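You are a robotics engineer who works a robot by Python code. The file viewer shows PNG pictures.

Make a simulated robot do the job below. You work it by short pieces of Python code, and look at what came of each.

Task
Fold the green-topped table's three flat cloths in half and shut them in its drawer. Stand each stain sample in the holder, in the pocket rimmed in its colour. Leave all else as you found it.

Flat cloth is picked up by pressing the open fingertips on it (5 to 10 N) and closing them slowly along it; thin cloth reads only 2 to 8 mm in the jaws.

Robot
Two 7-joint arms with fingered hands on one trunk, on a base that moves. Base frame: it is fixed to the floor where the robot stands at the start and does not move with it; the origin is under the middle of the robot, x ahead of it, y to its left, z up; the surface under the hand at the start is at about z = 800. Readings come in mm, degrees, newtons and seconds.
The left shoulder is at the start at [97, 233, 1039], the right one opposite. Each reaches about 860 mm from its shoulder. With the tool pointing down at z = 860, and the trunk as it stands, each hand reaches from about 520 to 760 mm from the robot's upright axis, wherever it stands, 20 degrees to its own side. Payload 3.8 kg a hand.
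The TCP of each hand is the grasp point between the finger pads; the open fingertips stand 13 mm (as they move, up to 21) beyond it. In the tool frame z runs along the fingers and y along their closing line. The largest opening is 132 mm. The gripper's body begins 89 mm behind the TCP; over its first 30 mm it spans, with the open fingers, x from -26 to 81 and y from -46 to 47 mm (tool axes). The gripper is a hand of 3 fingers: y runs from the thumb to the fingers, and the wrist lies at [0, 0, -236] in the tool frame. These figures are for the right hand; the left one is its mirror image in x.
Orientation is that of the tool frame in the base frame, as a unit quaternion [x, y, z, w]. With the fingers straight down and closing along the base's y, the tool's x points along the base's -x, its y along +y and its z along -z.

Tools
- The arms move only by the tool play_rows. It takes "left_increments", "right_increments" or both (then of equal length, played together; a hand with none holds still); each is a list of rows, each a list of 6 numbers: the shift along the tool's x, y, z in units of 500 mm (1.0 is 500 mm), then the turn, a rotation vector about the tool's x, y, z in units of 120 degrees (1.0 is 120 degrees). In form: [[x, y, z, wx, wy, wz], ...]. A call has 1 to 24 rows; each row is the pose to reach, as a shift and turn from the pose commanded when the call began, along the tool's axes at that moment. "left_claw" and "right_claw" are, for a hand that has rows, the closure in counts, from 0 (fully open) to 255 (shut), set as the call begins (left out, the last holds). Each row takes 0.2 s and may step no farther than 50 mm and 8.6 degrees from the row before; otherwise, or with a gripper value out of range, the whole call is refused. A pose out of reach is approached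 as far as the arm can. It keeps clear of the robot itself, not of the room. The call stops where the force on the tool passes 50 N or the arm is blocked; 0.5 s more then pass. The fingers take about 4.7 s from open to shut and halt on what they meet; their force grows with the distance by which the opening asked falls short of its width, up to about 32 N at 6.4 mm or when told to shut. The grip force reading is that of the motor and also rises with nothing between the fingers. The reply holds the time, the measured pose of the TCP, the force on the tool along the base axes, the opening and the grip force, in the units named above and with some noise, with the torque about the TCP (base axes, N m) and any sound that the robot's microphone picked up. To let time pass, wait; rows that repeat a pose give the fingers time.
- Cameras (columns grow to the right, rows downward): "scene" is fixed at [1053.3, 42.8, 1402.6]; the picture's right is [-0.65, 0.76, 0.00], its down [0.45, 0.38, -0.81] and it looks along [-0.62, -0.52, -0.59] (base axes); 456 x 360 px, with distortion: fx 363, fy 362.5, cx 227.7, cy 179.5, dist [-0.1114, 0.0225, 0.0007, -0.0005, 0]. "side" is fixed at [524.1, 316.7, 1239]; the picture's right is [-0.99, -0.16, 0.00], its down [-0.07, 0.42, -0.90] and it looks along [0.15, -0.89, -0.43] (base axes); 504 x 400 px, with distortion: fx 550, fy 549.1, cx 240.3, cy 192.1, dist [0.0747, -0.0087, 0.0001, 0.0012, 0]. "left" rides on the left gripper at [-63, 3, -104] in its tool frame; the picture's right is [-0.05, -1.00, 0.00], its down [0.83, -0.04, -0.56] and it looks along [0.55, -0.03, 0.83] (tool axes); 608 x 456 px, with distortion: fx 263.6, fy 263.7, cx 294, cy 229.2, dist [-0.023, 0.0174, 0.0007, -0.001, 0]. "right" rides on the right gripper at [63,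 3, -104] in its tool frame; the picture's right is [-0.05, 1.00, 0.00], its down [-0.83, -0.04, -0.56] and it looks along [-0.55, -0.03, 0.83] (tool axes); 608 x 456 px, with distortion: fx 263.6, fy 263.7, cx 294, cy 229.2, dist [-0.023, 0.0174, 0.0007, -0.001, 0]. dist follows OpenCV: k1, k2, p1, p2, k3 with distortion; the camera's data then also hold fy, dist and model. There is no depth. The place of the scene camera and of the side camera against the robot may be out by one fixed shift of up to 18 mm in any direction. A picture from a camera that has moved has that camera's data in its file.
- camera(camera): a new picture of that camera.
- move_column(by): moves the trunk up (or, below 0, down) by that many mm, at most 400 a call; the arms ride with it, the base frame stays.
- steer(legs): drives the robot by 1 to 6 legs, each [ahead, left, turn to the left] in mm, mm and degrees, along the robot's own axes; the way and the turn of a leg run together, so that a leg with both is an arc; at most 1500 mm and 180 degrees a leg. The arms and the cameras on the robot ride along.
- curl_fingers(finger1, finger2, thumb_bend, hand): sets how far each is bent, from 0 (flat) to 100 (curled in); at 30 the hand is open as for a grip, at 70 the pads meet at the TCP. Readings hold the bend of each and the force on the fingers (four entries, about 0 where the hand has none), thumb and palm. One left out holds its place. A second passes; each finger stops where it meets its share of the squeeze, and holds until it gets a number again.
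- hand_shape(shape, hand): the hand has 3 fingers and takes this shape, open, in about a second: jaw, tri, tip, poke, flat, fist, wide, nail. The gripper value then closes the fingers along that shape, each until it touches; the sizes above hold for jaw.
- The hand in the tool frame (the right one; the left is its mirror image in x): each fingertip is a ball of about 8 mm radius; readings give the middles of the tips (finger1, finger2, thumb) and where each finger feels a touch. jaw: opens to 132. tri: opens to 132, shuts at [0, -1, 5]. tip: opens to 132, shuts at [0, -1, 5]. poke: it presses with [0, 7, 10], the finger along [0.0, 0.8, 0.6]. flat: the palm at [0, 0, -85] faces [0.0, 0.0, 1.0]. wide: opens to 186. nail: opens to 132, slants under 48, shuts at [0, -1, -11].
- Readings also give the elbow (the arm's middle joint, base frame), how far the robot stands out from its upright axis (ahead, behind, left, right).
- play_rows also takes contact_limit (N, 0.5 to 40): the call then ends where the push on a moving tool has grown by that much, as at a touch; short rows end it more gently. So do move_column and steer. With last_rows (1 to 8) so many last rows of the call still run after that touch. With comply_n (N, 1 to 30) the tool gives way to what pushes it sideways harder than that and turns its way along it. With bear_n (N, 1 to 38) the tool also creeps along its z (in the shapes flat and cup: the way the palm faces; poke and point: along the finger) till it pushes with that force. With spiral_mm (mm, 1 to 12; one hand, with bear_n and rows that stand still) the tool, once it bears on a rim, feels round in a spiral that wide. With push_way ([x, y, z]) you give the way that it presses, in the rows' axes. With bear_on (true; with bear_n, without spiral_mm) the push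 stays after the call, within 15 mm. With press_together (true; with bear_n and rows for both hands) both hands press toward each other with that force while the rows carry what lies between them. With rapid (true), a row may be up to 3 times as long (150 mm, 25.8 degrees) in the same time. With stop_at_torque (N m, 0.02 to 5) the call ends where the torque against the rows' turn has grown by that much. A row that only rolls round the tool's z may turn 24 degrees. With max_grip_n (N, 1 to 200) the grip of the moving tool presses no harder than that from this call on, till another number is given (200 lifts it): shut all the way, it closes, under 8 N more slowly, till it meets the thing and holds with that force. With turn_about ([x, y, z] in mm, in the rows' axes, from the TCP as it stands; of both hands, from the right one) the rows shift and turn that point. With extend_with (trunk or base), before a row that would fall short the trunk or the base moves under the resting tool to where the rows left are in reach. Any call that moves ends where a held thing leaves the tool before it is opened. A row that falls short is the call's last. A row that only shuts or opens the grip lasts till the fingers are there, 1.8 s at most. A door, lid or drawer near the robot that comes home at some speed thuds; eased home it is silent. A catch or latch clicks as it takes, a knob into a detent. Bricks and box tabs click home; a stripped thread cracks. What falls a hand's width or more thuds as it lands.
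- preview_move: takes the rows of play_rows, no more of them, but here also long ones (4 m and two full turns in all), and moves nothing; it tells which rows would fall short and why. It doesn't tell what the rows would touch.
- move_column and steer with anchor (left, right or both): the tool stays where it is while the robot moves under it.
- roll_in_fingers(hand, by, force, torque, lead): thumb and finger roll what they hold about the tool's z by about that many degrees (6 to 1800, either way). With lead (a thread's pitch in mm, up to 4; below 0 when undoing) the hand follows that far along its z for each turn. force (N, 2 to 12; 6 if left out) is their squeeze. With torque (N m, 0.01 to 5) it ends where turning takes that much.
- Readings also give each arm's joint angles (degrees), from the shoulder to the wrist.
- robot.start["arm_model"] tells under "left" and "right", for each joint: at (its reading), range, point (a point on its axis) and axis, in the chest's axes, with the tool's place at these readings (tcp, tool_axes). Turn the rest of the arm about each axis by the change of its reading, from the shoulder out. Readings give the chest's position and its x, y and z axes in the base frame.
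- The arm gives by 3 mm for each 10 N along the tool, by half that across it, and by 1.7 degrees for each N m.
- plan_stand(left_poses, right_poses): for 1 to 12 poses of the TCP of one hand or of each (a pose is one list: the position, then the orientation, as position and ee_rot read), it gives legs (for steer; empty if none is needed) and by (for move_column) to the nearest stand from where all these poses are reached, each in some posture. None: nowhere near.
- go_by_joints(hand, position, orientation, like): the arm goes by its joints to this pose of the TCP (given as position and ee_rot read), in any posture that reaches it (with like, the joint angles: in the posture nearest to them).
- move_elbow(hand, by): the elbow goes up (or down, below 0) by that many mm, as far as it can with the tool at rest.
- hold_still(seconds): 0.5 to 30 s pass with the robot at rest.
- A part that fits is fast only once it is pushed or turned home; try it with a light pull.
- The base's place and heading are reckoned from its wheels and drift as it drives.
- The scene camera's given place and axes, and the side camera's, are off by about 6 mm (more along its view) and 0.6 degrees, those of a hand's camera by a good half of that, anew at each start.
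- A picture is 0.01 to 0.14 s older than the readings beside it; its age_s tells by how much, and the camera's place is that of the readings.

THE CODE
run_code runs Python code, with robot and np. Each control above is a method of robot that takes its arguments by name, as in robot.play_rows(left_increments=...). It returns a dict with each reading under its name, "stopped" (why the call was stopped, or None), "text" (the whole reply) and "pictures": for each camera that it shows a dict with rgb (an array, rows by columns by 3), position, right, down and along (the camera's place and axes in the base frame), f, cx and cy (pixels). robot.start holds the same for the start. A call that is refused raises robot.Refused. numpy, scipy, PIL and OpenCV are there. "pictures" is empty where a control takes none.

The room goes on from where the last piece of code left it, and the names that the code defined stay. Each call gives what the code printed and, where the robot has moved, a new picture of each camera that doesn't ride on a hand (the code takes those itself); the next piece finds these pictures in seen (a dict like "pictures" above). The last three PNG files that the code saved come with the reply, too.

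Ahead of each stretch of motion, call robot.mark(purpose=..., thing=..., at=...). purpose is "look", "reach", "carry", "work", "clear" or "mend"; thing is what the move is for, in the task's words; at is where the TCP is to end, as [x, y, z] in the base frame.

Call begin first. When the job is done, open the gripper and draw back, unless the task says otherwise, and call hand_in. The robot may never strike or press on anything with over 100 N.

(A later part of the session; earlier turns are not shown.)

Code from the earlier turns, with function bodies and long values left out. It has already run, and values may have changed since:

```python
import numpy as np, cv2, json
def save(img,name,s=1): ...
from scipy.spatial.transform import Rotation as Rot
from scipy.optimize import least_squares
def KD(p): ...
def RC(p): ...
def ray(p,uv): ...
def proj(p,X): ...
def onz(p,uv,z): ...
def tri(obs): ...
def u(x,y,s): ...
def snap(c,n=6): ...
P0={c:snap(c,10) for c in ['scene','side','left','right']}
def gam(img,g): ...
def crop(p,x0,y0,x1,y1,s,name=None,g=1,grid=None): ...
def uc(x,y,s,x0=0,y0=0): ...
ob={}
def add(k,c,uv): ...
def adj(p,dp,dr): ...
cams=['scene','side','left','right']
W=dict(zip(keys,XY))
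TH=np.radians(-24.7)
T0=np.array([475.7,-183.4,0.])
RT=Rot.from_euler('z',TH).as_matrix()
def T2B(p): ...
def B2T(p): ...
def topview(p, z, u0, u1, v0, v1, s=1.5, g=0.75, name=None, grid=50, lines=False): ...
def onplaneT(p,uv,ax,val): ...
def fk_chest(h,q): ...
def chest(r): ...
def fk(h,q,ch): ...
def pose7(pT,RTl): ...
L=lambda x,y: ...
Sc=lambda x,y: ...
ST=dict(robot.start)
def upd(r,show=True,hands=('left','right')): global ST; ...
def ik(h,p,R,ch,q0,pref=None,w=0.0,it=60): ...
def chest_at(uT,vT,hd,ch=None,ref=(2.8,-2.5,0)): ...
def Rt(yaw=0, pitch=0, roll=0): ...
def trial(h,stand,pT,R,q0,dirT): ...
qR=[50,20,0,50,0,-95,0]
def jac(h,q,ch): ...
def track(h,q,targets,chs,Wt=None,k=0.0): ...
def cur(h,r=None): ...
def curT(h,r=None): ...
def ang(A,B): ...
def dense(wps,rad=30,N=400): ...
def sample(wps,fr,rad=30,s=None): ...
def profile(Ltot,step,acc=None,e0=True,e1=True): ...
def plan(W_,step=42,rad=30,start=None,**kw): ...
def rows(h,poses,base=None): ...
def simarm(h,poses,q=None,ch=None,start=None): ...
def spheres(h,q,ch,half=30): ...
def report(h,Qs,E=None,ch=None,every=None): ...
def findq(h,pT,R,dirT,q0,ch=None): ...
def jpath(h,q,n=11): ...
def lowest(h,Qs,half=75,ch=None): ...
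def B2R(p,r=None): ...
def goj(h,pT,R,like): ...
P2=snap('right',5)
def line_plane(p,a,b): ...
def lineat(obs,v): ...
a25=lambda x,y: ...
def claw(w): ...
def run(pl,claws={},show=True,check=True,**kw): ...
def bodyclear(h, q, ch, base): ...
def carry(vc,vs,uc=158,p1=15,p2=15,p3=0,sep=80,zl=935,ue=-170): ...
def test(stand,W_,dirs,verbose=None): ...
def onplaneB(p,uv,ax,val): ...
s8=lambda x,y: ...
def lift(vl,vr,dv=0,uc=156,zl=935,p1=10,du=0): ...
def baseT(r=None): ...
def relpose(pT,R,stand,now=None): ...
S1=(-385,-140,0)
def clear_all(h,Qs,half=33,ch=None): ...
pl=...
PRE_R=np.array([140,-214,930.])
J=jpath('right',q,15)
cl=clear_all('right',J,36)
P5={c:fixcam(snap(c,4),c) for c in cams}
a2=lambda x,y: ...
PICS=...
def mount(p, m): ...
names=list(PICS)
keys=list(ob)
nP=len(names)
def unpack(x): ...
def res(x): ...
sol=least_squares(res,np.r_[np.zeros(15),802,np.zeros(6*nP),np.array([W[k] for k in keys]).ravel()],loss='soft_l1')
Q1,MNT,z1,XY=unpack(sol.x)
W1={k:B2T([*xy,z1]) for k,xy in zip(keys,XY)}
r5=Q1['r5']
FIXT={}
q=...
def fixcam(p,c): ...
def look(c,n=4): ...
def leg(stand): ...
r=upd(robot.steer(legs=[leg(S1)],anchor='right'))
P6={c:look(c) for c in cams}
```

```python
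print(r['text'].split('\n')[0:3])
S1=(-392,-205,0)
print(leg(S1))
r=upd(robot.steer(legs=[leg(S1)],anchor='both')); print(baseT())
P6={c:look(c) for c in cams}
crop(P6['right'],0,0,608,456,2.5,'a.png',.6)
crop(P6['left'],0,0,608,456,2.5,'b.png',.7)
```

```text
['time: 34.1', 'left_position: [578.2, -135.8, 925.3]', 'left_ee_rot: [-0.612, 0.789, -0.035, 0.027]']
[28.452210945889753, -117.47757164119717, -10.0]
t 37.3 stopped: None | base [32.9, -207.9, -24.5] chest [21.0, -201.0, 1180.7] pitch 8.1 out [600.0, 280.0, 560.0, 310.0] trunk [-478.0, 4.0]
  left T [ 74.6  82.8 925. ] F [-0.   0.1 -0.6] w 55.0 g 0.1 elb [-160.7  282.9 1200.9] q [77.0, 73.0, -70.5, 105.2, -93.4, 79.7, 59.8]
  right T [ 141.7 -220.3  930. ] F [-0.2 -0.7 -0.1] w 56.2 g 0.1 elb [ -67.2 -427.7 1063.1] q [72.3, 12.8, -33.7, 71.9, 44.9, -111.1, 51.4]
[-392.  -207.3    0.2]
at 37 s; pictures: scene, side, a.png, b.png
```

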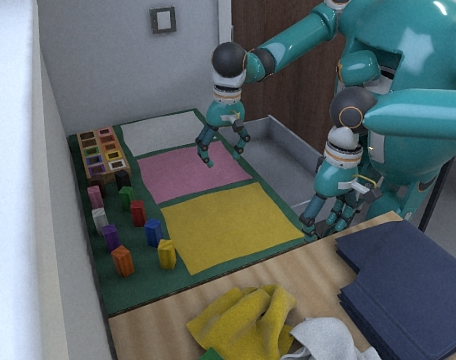

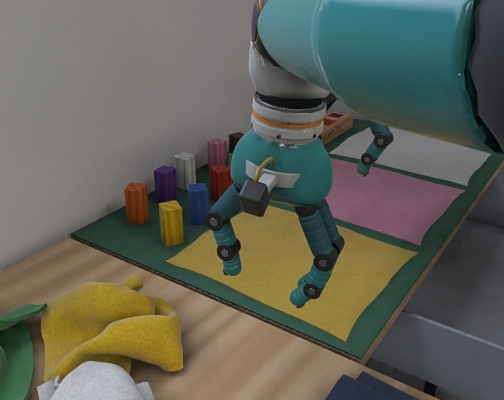

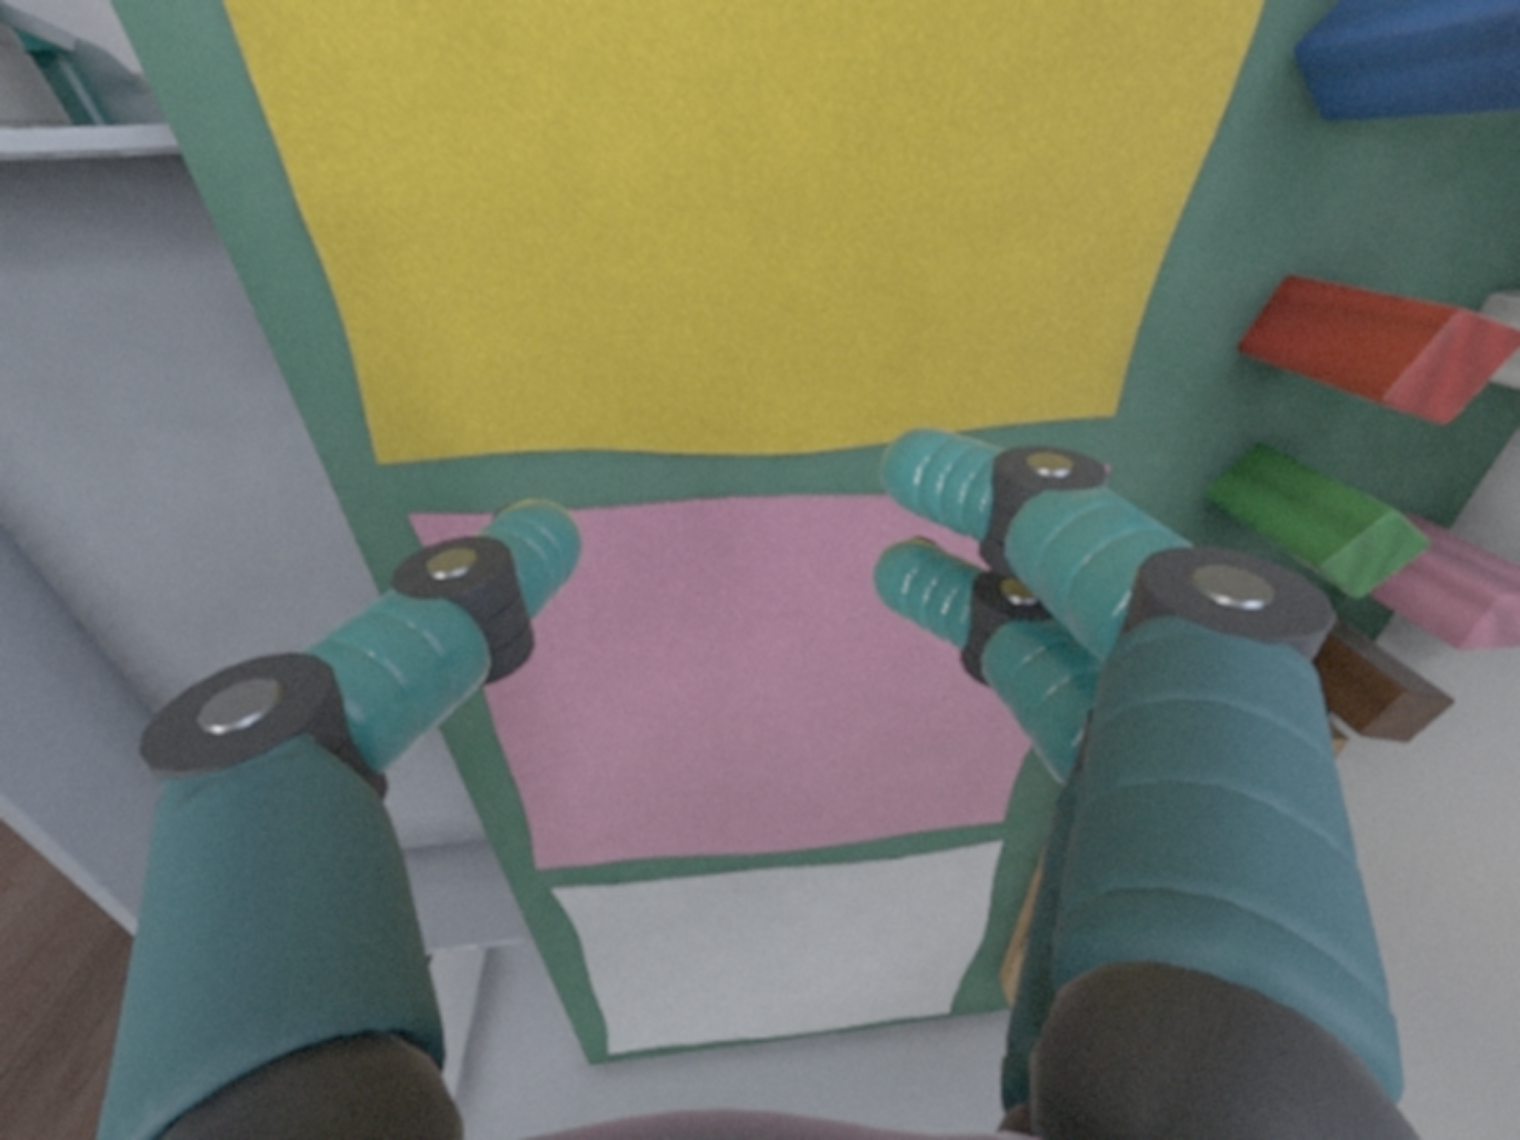

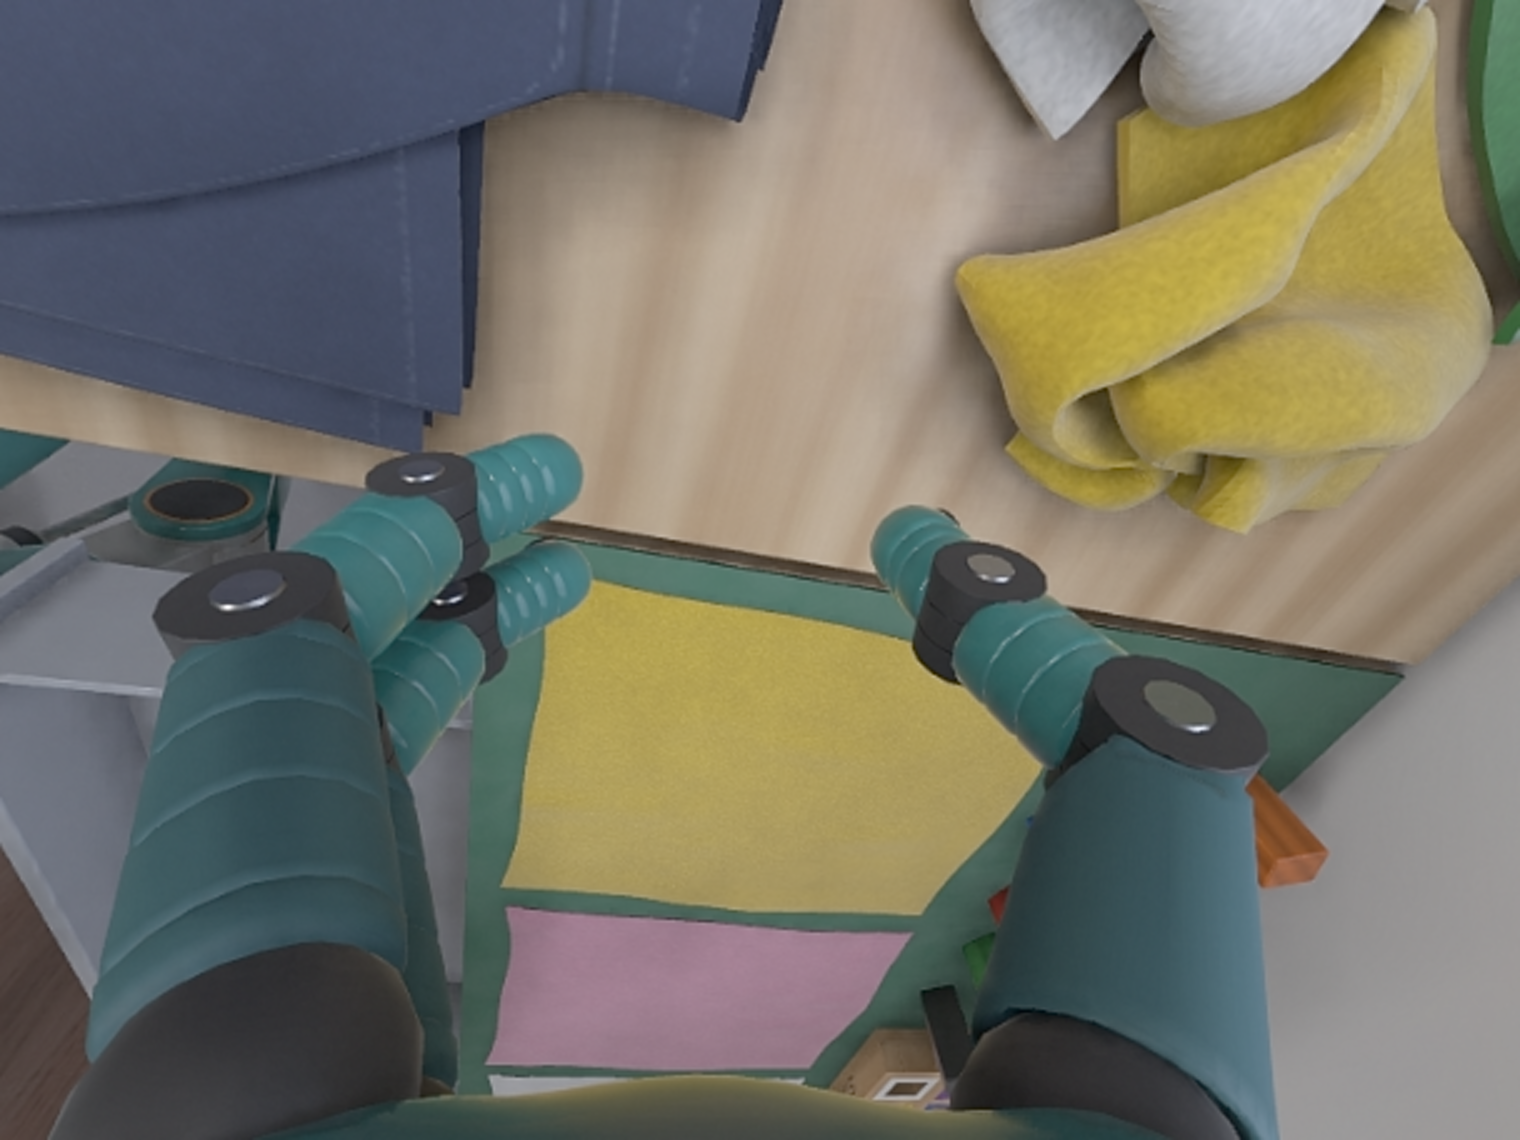

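```python
W1['tFL'][2]=W1['tBL'][2]=W1['tFR'][2]=797.7
def reg(items,apply=False,sig_z=3):
    """items: list of (pic, uv, point in table axes); solves the table frame's shift/turn in the told base frame"""
    def f(x):
        M=Rot.from_euler('z',TH+np.radians(x[3])).as_matrix(); r=[]
        for p,uv,X in items:
            c=np.array([150,-390,0.])
            Xb=M@(np.array(X)-c)+T2B(c+[x[0],x[1],x[2]])
            r+=list((proj(p,Xb)-uv)/.6)
        return np.r_[r,x[2]/sig_z,x[3]/1.0]
    s=least_squares(f,np.zeros(4),loss='soft_l1'); x=s.x
    print('shift u,v,z, turn',x.round(2).tolist(),'rms px %.2f'%(0.6*np.sqrt(np.mean(s.fun[:-2]**2))))
    if apply: setframe(x)
    return x
def setframe(x):
    global TH,RT,T0
    c=np.array([150,-390,0.]); cb=T2B(c+[x[0],x[1],0])
    TH=TH+np.radians(x[3]); RT=Rot.from_euler('z',TH).as_matrix(); T0=cb-RT@c
iR=[(P6['right'],a25(*uv),W1[k]) for k,uv in dict(y4=(377,464),y3=(1116,414),p1=(408,514),p4=(537,868),p3=(1003,820),g1=(550,887),g2=(1003,841),tFR=(591,1064)).items()]
iL=[(P6['left'],a25(*uv),W1[k]) for k,uv in dict(y4=(501,886),y3=(922,915),p1=(506,906),p2=(912,933),p4=(485,1065),p3=(813,1068),tBL=(1403,676)).items()]
reg(iR); reg(iL); reg(iR+iL)
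for it in iR+iL: print(B2T(onz(it[0],it[1],it[2][2]))-it[2],end=' ')
```

```text
shift u,v,z, turn [1.97, -1.9, 1.07, 0.07] rms px 0.34
shift u,v,z, turn [0.4, -6.45, -3.87, -0.4] rms px 0.84
shift u,v,z, turn [1.37, -2.8, -0.61, 0.09] rms px 1.33
[ 0.6 -3.1  0. ] [ 3.1 -2.3  0. ] [ 1.4 -2.5  0. ] [ 1.1 -3.3  0. ] [ 2.7 -2.3  0. ] [ 2.4 -2.9  0. ] [ 2.7 -3.9  0. ] [ 2.  -2.8  0. ] [1.2 1.2 0. ] [-0.2  0.9  0. ] [1.6 1.7 0. ] [-2.1 -1.1  0. ] [-0.5  3.4  0. ] [0.1 6.4 0. ] [-3.7 -7.2  0. ]
at 37 s; pictures: none, as the robot has not moved
```

```python
setframe([1.5,-2,0,0])
ZT=799.
YL=np.array([162.7,-54,ZT+21]); YR=np.array([158.8,-214,ZT+21])
robot.mark(purpose='reach',thing='yellow cloth',at=list(T2B(YR-[0,0,9])))
pl=plan({'left':[(YL+[-8,12,45],Rt(180-1.5,1)),(YL,Rt(180-1.5))],'right':[(YR+[-3,0,45],Rt(-1.5,1)),(YR,Rt(-1.5))]},step=32,acc=10,rad=25)
print(robot.preview_move(**{h+'_increments':rows(h,pl[h]) for h in pl})['text'])
r=run(pl)
P7={c:look(c) for c in cams}
def both(P,name='a.png',s=1.5): save(np.hstack([gam(P['left']['rgb'],.75),gam(P['right']['rgb'],.65)]),name,s)
both(P7)
```

```text
every row is in reach
left fingertips at the last pose, as now bent (base frame): [[574.0, -276.0, 815.0], [564.0, -298.0, 815.0], [634.0, -319.0, 816.0]]
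right fingertips at the last pose, as now bent (base frame): [[568.0, -452.0, 815.0], [558.0, -473.0, 815.0], [498.0, -430.0, 816.0]]
left n 10 walls {'right': (696, 'fore', 9), 'back': (258, 'fing', 9)} min joint margin [ 89.  60.  71.  40.  67.  34. 112.] err 0.0 max dq 6 end q [ 79.  37. -76.  66. -97.  77.  43.] elbow [ -64.  129. 1124.]
right n 10 walls {'right': (283, 'upper', 0), 'back': (262, 'fing', 9)} min joint margin [ 98.  30. 110.  48. 119.   4. 121.] err 0.0 max dq 3 end q [ 71.   7. -37.  50.  43. -96.  43.] elbow [ -79. -396. 1047.]
t 39.7 stopped: None | base [32.8, -207.9, -24.5] chest [20.5, -200.8, 1180.9] pitch 8.0 out [630.0, 280.0, 400.0, 310.0] trunk [-478.0, 4.0]
  left T [162.7 -54.8 820.9] F [ 0.4  0.2 -0.2] w 55.0 g 0.0 elb [ -63.9  129.  1124. ] q [79.2, 37.2, -75.6, 66.2, -97.2, 77.7, 43.3]
  right T [ 158.3 -213.6  820.3] F [-0.3 -0.5 -0.4] w 56.2 g 0.1 elb [ -77.1 -400.  1050. ] q [71.3, 8.2, -39.6, 50.0, 45.8, -94.9, 43.8]
at 40 s; pictures: scene, side, a.png
```

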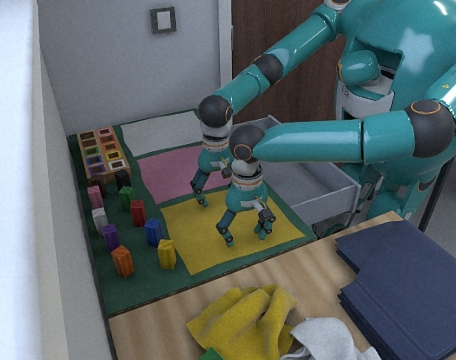

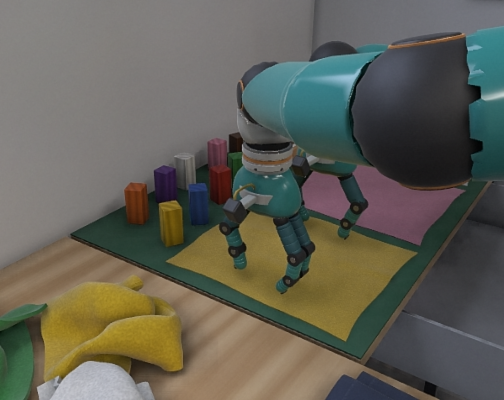

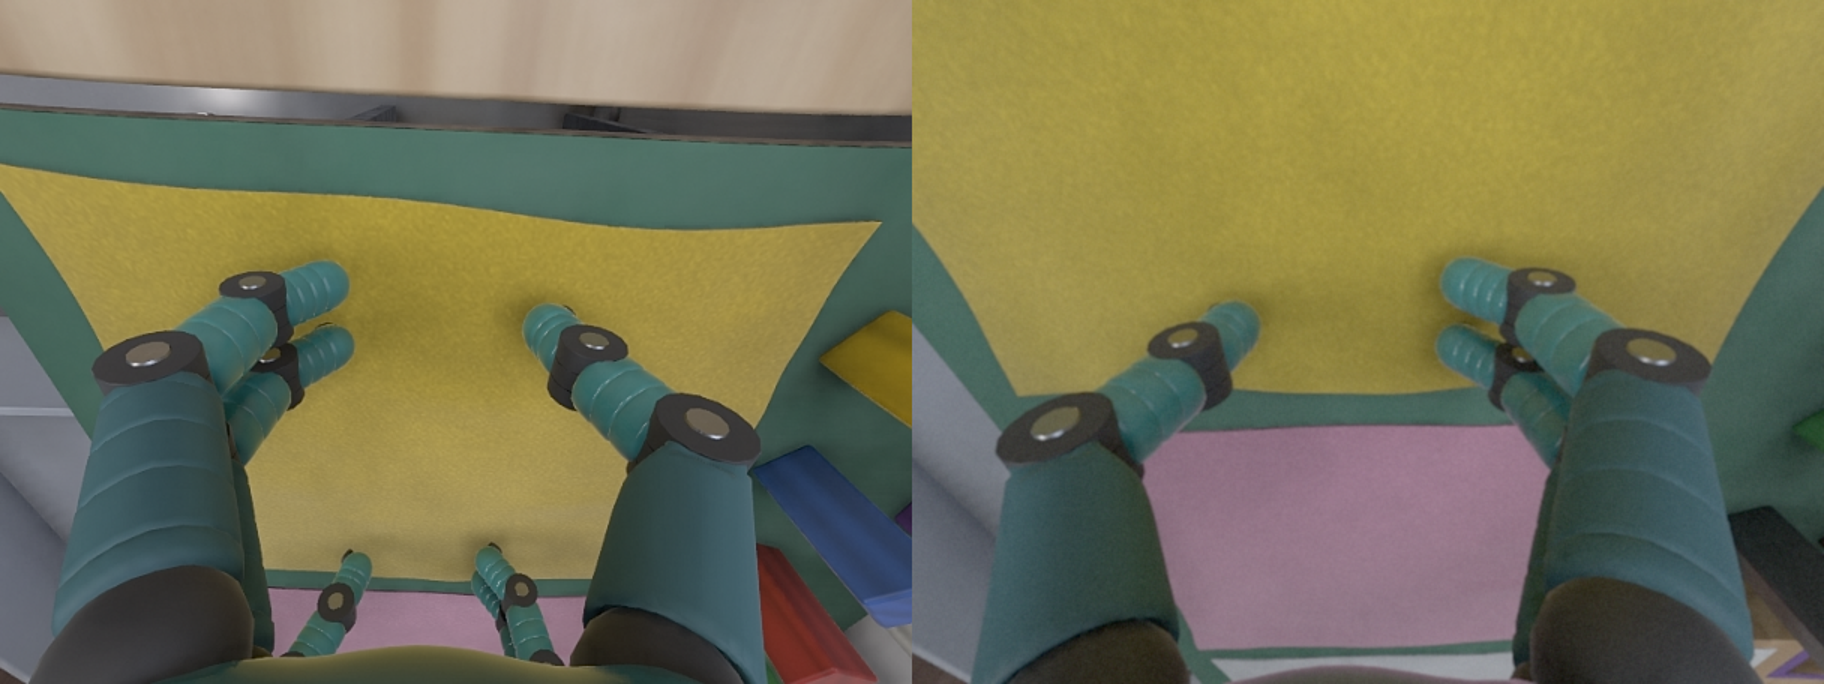

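```python
h15=lambda x,y:uc(x,y,1.5)
for nm,c,pp in [('L near/far','left',[(60,285),(820,320),(882,222)]),('R near/far','right',[(1005-912,375),(1722-912,345),(1017-912,396)])]:
    print(nm,[B2T(onz(P7[c],h15(*a),ZT)).round(1) for a in pp])
Z6=[[0.]*6]
robot.mark(purpose='work',thing='yellow cloth',at=list(T2B(YR-[0,0,9])))
r=upd(robot.play_rows(left_increments=Z6*5,right_increments=Z6*5,bear_n=7))
print(r['text'])
```

```text
L near/far [array([ 30.1, -54. , 799. ]), array([304.5, -61.4, 799. ]), array([303.4, -25.3, 799. ])]
R near/far [array([  19. , -237.2,  799. ]), array([ 296.9, -246.1,  799. ]), array([  17.8, -247.9,  799. ])]
t 41.0 stopped: None | base [32.8, -208.0, -24.5] chest [18.6, -200.7, 1181.1] pitch 7.8 out [630.0, 280.0, 400.0, 310.0] trunk [-478.0, 4.0]
  left T [161.9 -54.8 810.7] F [ 0.1  1.3 10.1] w 55.0 g 0.2 elb [ -65.1  124.1 1117.7] q [78.4, 36.0, -75.9, 64.1, -97.3, 77.0, 42.2]
  right T [ 158.3 -214.7  812.1] F [-0.9 -2.7  9.8] w 56.2 g 0.1 elb [ -78.3 -397.1 1050.1] q [71.1, 7.5, -39.7, 48.1, 45.4, -93.5, 43.0]
time: 41.0
left_position: [600.4, -303.3, 810.7]
left_ee_rot: [-0.528, 0.849, 0.002, 0.0]
left_wrist_force: [0.6, 1.1, 10.1]
left_mean force: [0.16, 0.2, 2.7]
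left_torque: [0.11, 0.34, -0.02]
left_width: 55.0
left_grasp_force: 0.2
left_shape: jaw
left_bend: [54.0, 54.0, 53.0]
left_finger forces: [0.1, 0.1, 0.0, 0.1, 0.0, 0.0]
left_fingertips: [[-12.7, 34.7, 5.6], [11.9, 35.2, 4.9], [-0.6, -37.3, 4.2]]
left_joint angles: [78.4, 36.0, -75.9, 64.1, -97.3, 77.0, 42.2]
left_elbow: [468.9, -45.9, 1117.7]
right_position: [530.3, -447.0, 812.1]
right_ee_rot: [0.849, 0.528, 0.002, 0.0]
right_wrist_force: [-2.0, -2.1, 9.8]
right_mean force: [-1.08, -1.05, 3.12]
right_torque: [0.05, -0.19, -0.08]
right_width: 56.2
right_grasp_force: 0.1
right_shape: jaw
right_bend: [53.0, 53.0, 53.0]
right_finger forces: [0.0, 0.0, 0.0, 0.0, 0.0, 0.0]
right_fingertips: [[11.1, 36.3, 5.3], [-11.3, 35.5, 4.7], [-0.2, -37.6, 4.0]]
right_joint angles: [71.1, 7.5, -39.7, 48.1, 45.4, -93.5, 43.0]
right_elbow: [239.1, -513.9, 1050.1]
left joints allow a turn about the tool's z of: [210.0, -130.0]
right joints allow a turn about the tool's z of: [140.0, -220.0]
trunk travel left (down, up): [-478.0, 4.0]
robot x, y, heading: [32.8, -208.0, -24.5]
stands out: [630.0, 280.0, 400.0, 310.0]
chest position: [18.6, -200.7, 1181.1]
chest axes: [[0.9007, -0.4127, -0.1357], [0.4166, 0.9091, 0.0003], [0.1233, -0.0568, 0.9907]]
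stops so far: 1
at 41 s; pictures: scene, side
```

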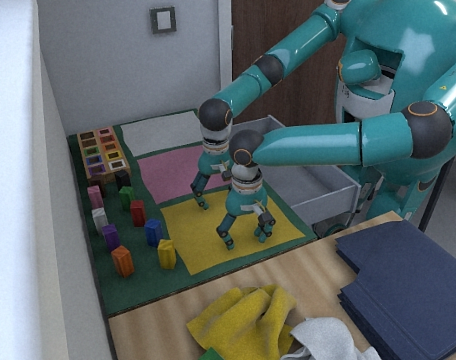

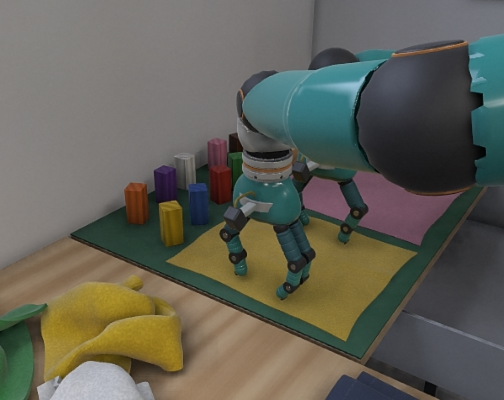

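```python
def cop(h,r=None):
    r=r or ST; F=np.array(r[h+'_wrist_force'])@RT; Tq=np.array(r[h+'_torque'])@RT
    return round(F[2],1), round(float(-(Tq[1]+0.013*F[0])/max(F[2],.5)*1000),1)
print(cop('left'),cop('right'))
def tiltrows(angs): return [[0,0,0,-a/120.,0,0] for a in angs]   # negative turn about tool x lowers... checked below
M=Rot.from_rotvec([np.radians(-1),0,0]).as_matrix(); print('thumb z after -1 deg about x',(M@[0,-37,4])[2])
r=upd(robot.play_rows(left_increments=tiltrows([.6,1.2,1.2]),right_increments=tiltrows([.3,.6,.6]),bear_n=8))
print(cop('left'),cop('right'))
```

```text
(np.float64(10.1), -35.2) (np.float64(9.8), 16.7)
thumb z after -1 deg about x 4.645129818805055
t 42.0 stopped: None | base [32.8, -207.9, -24.5] chest [19.6, -200.9, 1180.8] pitch 8.0 out [630.0, 280.0, 390.0, 310.0] trunk [-478.0, 4.0]
  left T [162.8 -54.9 810.8] F [1.  0.6 6.4] w 55.4 g 0.1 elb [ -62.9  121.7 1117.9] q [78.7, 35.6, -75.7, 62.9, -96.7, 77.7, 41.4]
  right T [ 158.6 -214.6  812.8] F [-0.8 -2.4  7.9] w 55.4 g 0.0 elb [ -77.9 -398.  1048. ] q [71.0, 7.8, -39.9, 49.1, 45.1, -93.8, 43.6]
(np.float64(6.4), -6.1) (np.float64(7.9), -27.8)
at 42 s; pictures: scene, side
```

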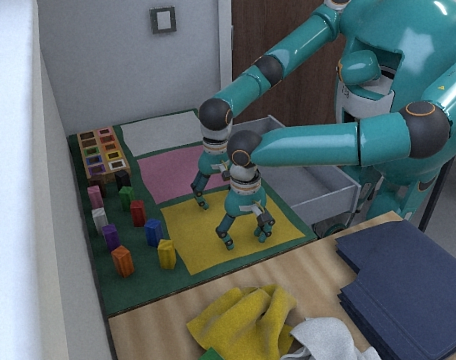

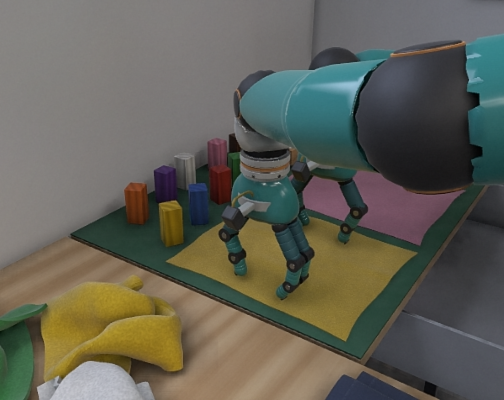

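```python
r=upd(robot.play_rows(left_increments=tiltrows(np.linspace(0,.6,12)),right_increments=tiltrows(np.zeros(12)),left_claw=255,right_claw=255,bear_n=8,max_grip_n=16))
for h in('left','right'): print(r[h+'_fingertips'],r[h+'_finger forces'],cop(h))
P8={c:look(c,3) for c in cams}
both(P8); crop(P8['side'],140,140,460,380,4,'b.png',.75); crop(P8['scene'],140,130,340,290,6,'c.png',.75)
```

```text
t 44.9 stopped: None | base [32.7, -207.9, -24.5] chest [19.6, -200.8, 1180.6] pitch 8.0 out [620.0, 280.0, 390.0, 310.0] trunk [-478.0, 4.0]
  left T [161.8 -55.2 811. ] F [-1.9  0.6  8.3] w 16.8 g 3.4 elb [ -63.4  120.5 1116.9] q [78.7, 35.4, -75.5, 62.4, -96.1, 78.1, 40.8]
  right T [ 157.5 -214.   810.5] F [-1.6 -0.9  0.6] w 20.3 g 15.9 elb [ -78.9 -398.6 1045.9] q [70.7, 7.8, -40.0, 49.5, 45.0, -93.7, 43.7]
   left_touch [None, None, [-1.8, -22.8, 15.5]]
[[-12.1, 11.7, 5.3], [11.4, 16.6, 5.2], [0.1, -20.8, 4.2]] [0.1, 0.1, 0.0, 0.0, 2.0, 0.0] (np.float64(8.3), -12.2)
[[12.4, -3.0, 0.7], [-11.7, 2.9, 1.6], [-0.1, -22.8, 1.0]] [0.0, 0.1, 0.0, 0.0, 0.1, 0.0] (np.float64(0.6), 207.5)
at 46 s; pictures: scene, side, a.png, b.png, c.png
```

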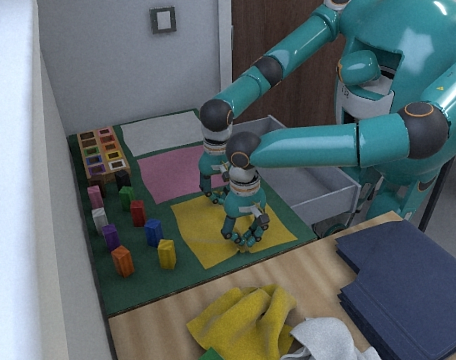

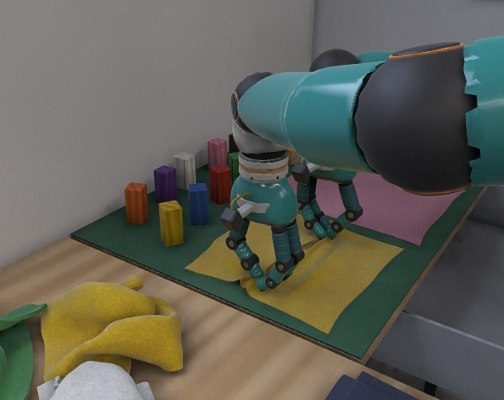

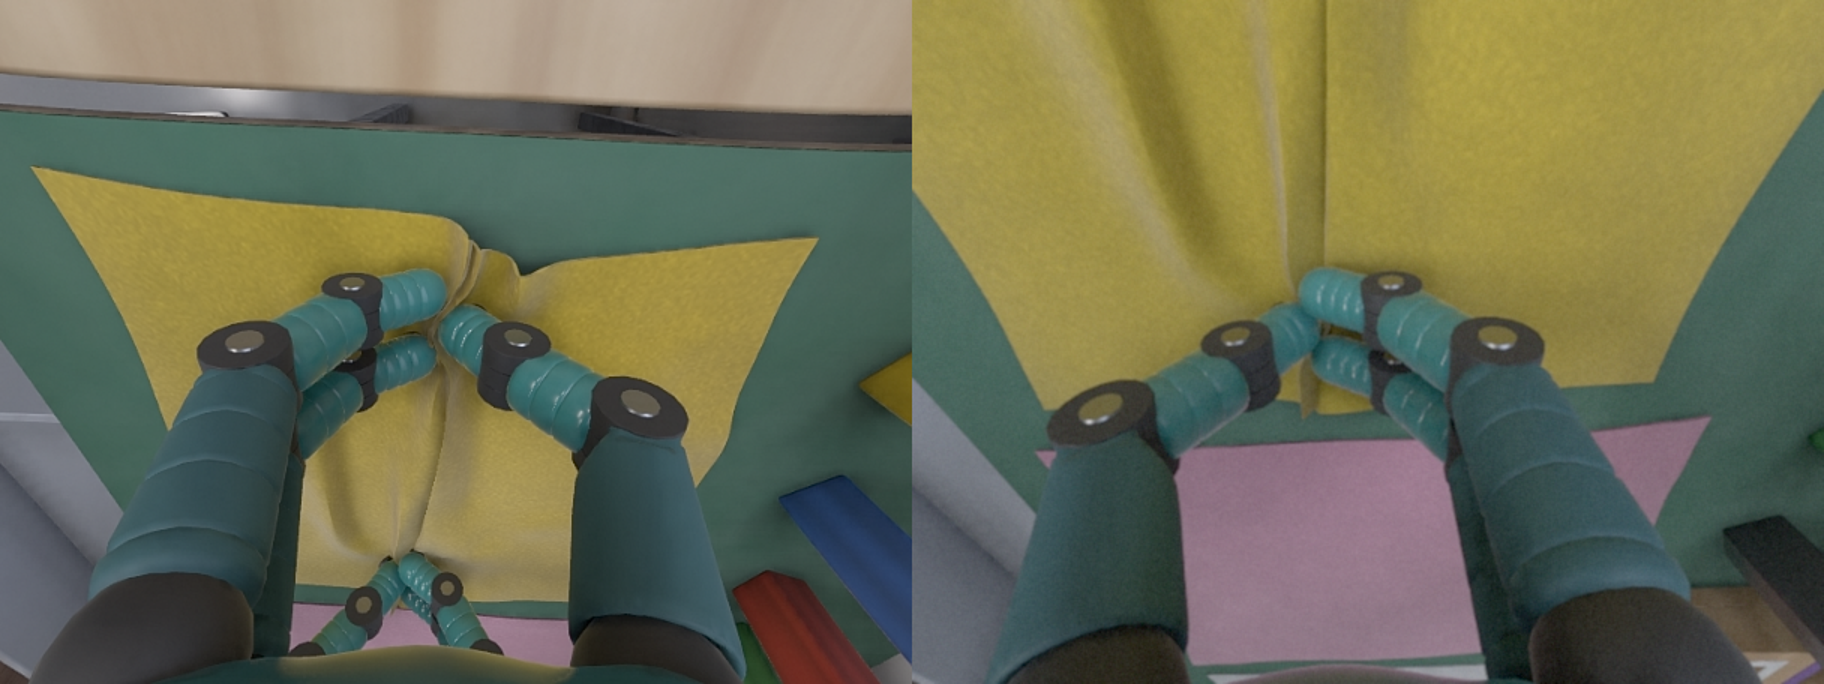

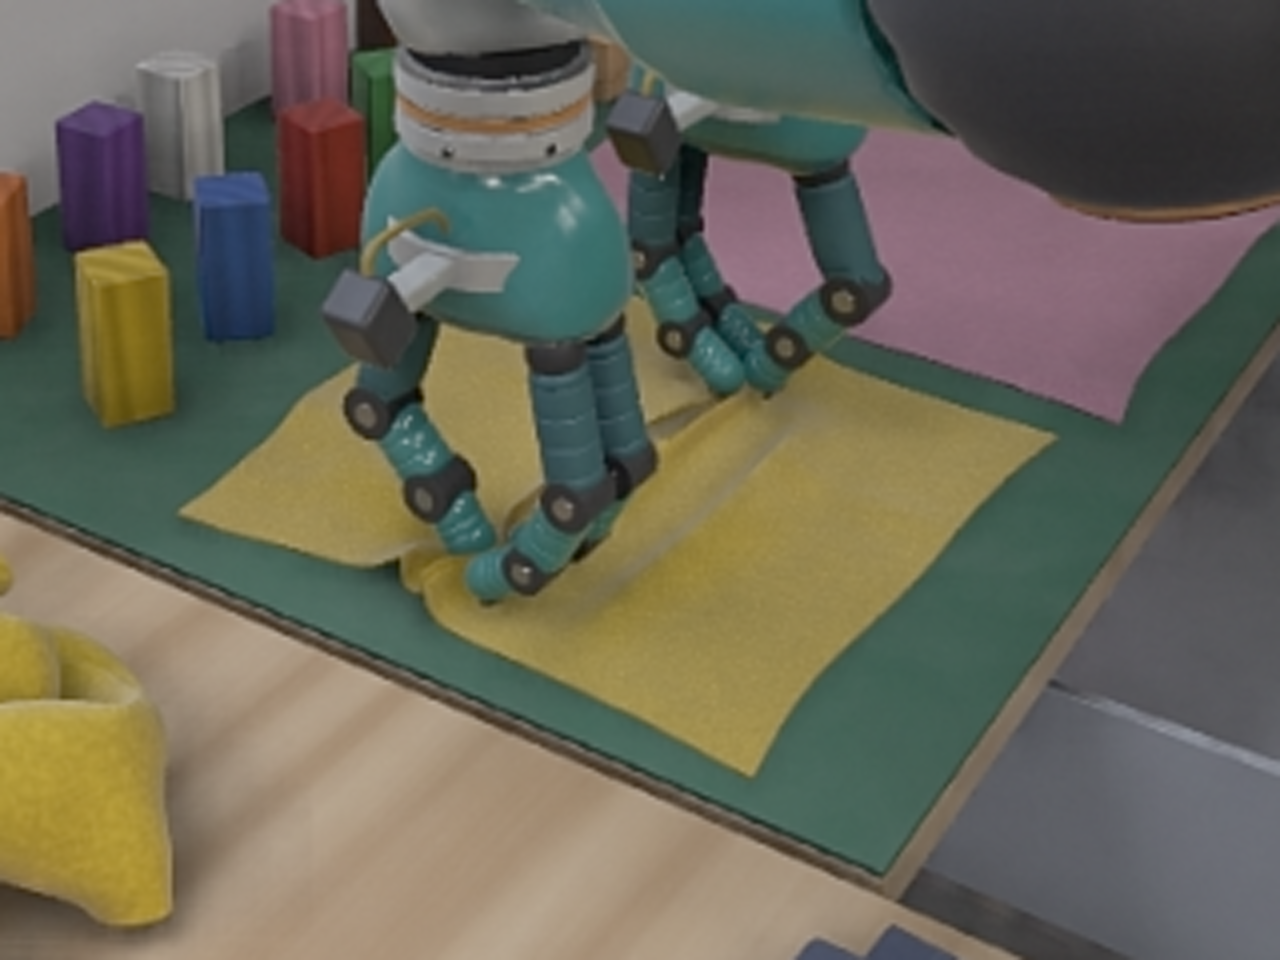

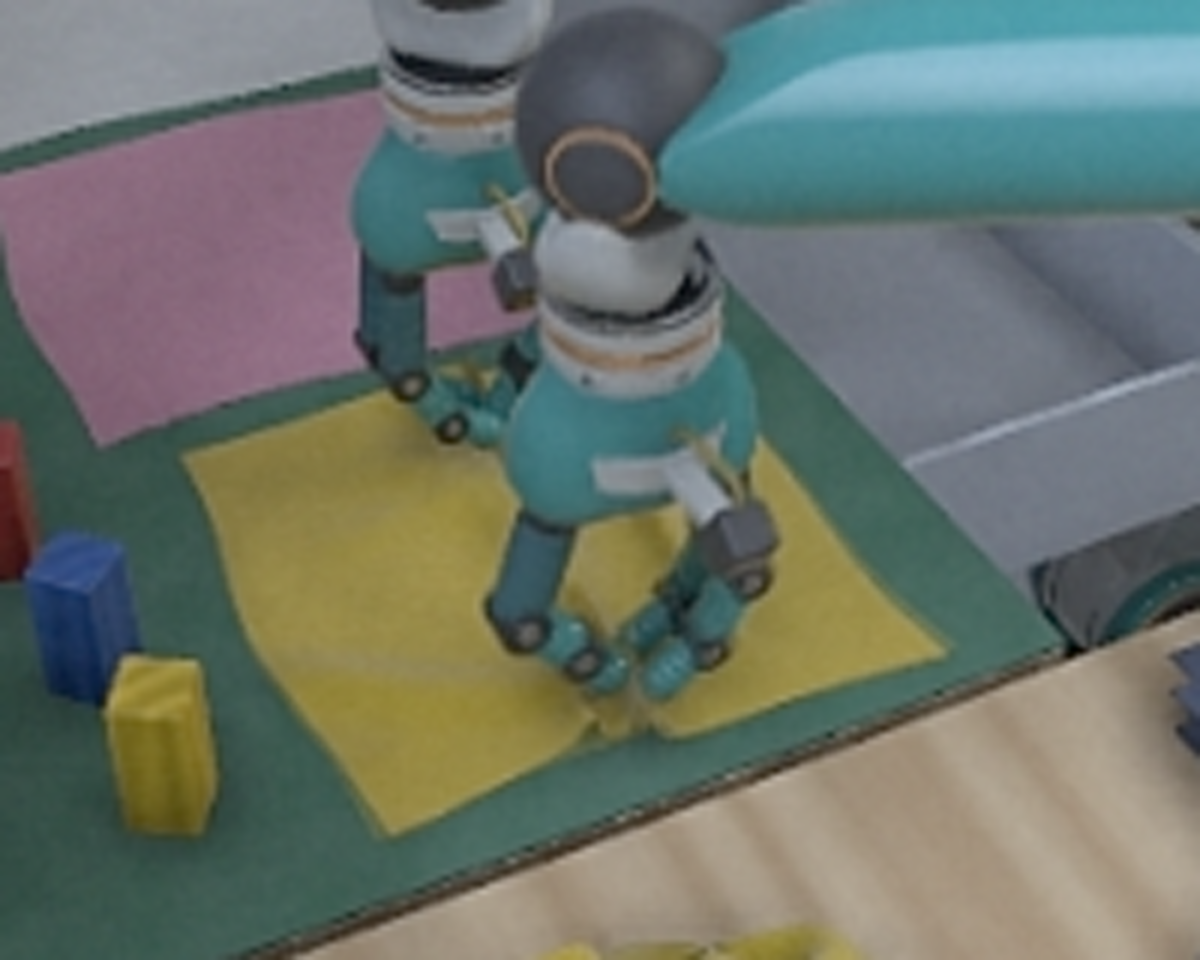

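```python
r=robot.camera(camera='left'); print([k for k in r.keys()])
print(r['text'])
```

```text
['stopped', 'text', 'taken', 'pictures']
taken
at 46 s; pictures: none, as the robot has not moved
```

```python
robot.mark(purpose='work',thing='yellow cloth',at=list(T2B([150,-214,940])))
pl=plan({h:[(curT(h)[0]+[0,0,35],Rt(y-1.5,1))] for h,y in(('left',180),('right',0))},step=8,acc=3)
r=run(pl,check=False)
for h in('left','right'): print(r[h+'_fingertips'],r[h+'_finger forces'])
P8={c:look(c,3) for c in cams}
both(P8); crop(P8['side'],140,140,460,380,4,'b.png',.75)
```

```text
t 47.5 stopped: None | base [32.8, -208.0, -24.5] chest [20.3, -201.1, 1180.8] pitch 8.0 out [620.0, 280.0, 410.0, 310.0] trunk [-478.0, 4.0]
  left T [162.3 -54.6 842.8] F [ 0.2 -0.  -0.6] w 5.5 g 16.2 elb [ -63.8  135.6 1136. ] q [80.7, 39.0, -75.0, 69.1, -96.7, 79.2, 44.8]
  right T [ 158.2 -213.9  845. ] F [-0.3 -0.  -0.1] w 4.3 g 16.4 elb [ -73.7 -405.1 1055.9] q [72.0, 9.2, -38.6, 53.9, 45.8, -98.3, 45.5]
[[-12.7, 4.0, 2.8], [11.3, 5.0, 2.7], [0.0, -9.3, 2.4]] [0.0, 0.1, 0.0, 0.0, 0.0, 0.0]
[[12.1, -5.2, 3.2], [-12.2, -7.0, 1.4], [0.0, -17.5, 1.2]] [0.0, 0.0, 0.0, 0.0, 0.0, 0.1]
at 48 s; pictures: scene, side, a.png, b.png
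```

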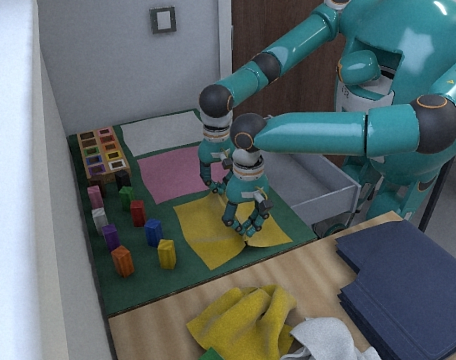

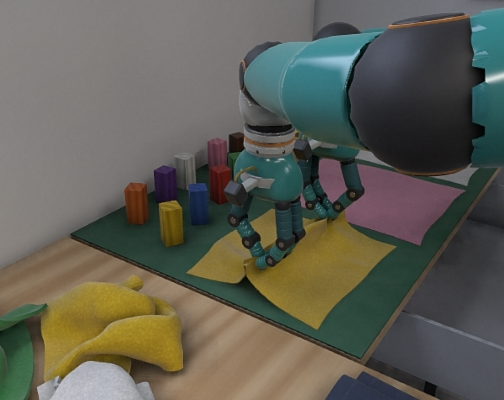

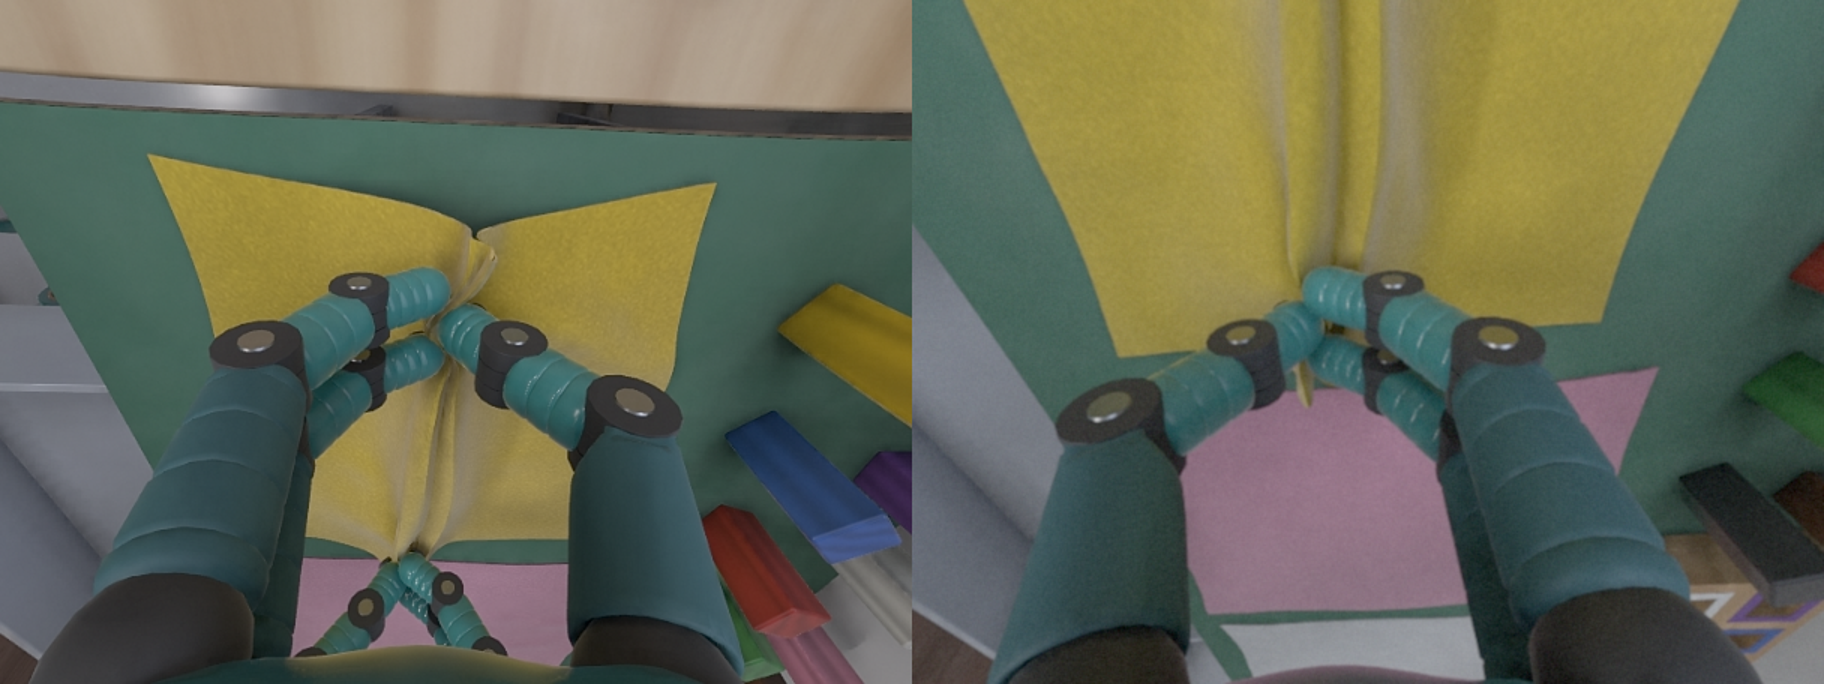

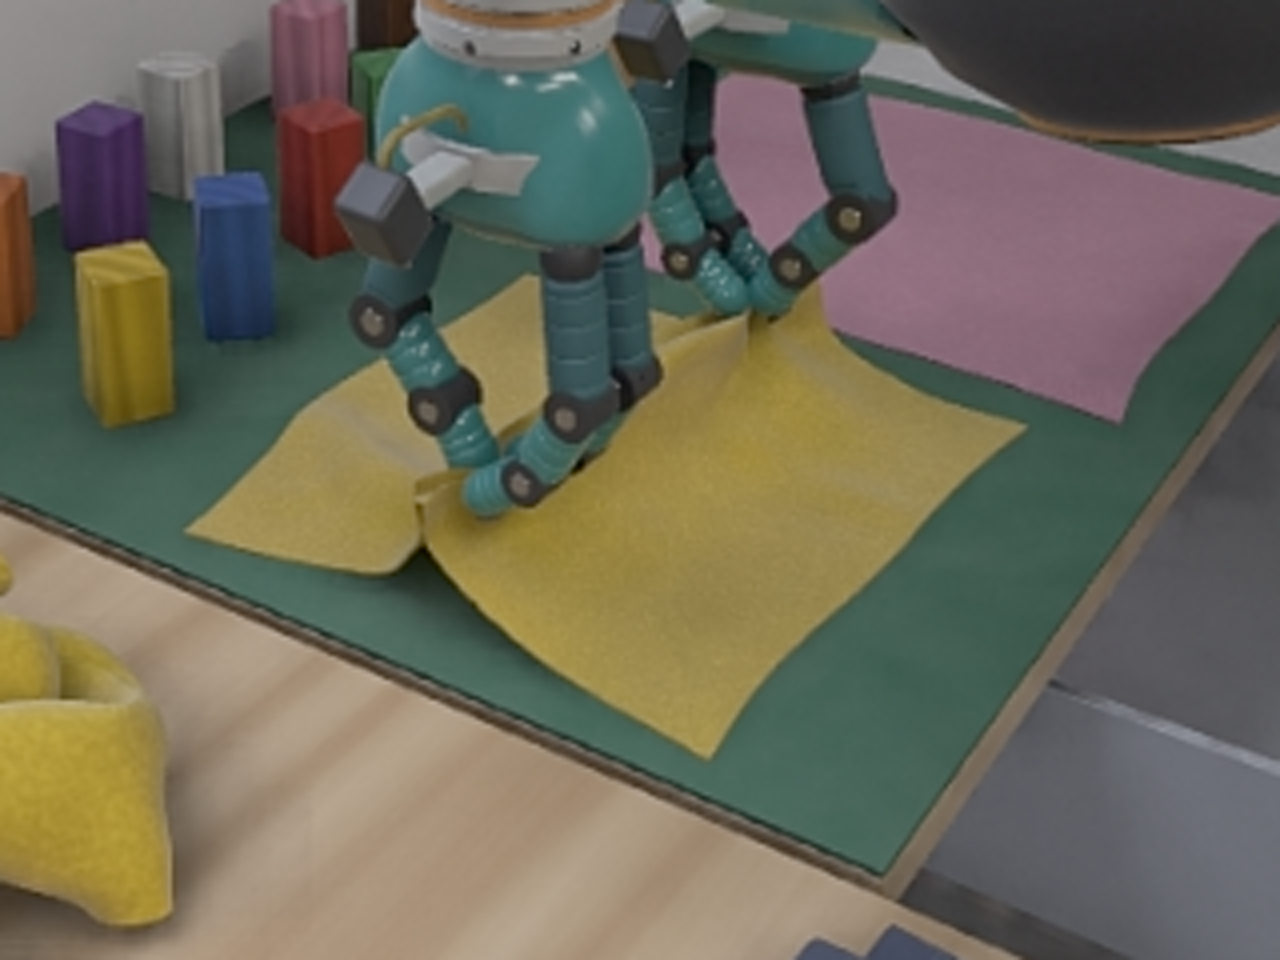

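```python
pl=plan({h:[(curT(h)[0]+[-6,0,100],Rt(y-1,6))] for h,y in(('left',180),('right',0))},step=16,acc=5)
r=run(pl)
P8={c:look(c,3) for c in cams}
both(P8); crop(P8['side'],140,60,460,380,4,'b.png',.75); crop(P8['scene'],140,100,340,290,6,'c.png',.75)
```

```text
left n 10 walls {'right': (695, 'fore', 0), 'back': (260, 'fing', 0)} min joint margin [ 83.  62.  72.  61.  67.  31. 120.] err 0.0 max dq 2 end q [ 87.  47. -72.  83. -95.  84.  52.] elbow [ -70.  166. 1188.]
right n 10 walls {'right': (283, 'upper', 3), 'back': (263, 'fing', 0)} min joint margin [ 94.  32. 109.  53. 117.   6. 120.] err 0.0 max dq 2 end q [  76.   14.  -35.   69.   47. -109.   52.] elbow [ -62. -423. 1081.]
t 50.0 stopped: None | base [32.8, -208.0, -24.5] chest [20.6, -201.2, 1180.6] pitch 8.1 out [600.0, 280.0, 430.0, 310.0] trunk [-478.0, 4.0]
  left T [156.4 -54.8 942.6] F [-0.1 -0.6 -0.7] w 3.9 g 16.2 elb [ -68.8  163.9 1187.9] q [87.3, 46.9, -71.5, 82.1, -95.2, 85.0, 52.4]
  right T [ 151.6 -214.2  944.6] F [-0.5 -0.3 -0.4] w 4.3 g 16.4 elb [ -57.1 -433.7 1092.2] q [77.3, 16.4, -40.5, 70.2, 52.6, -106.4, 54.8]
at 52 s; pictures: scene, side, a.png, b.png, c.png
```

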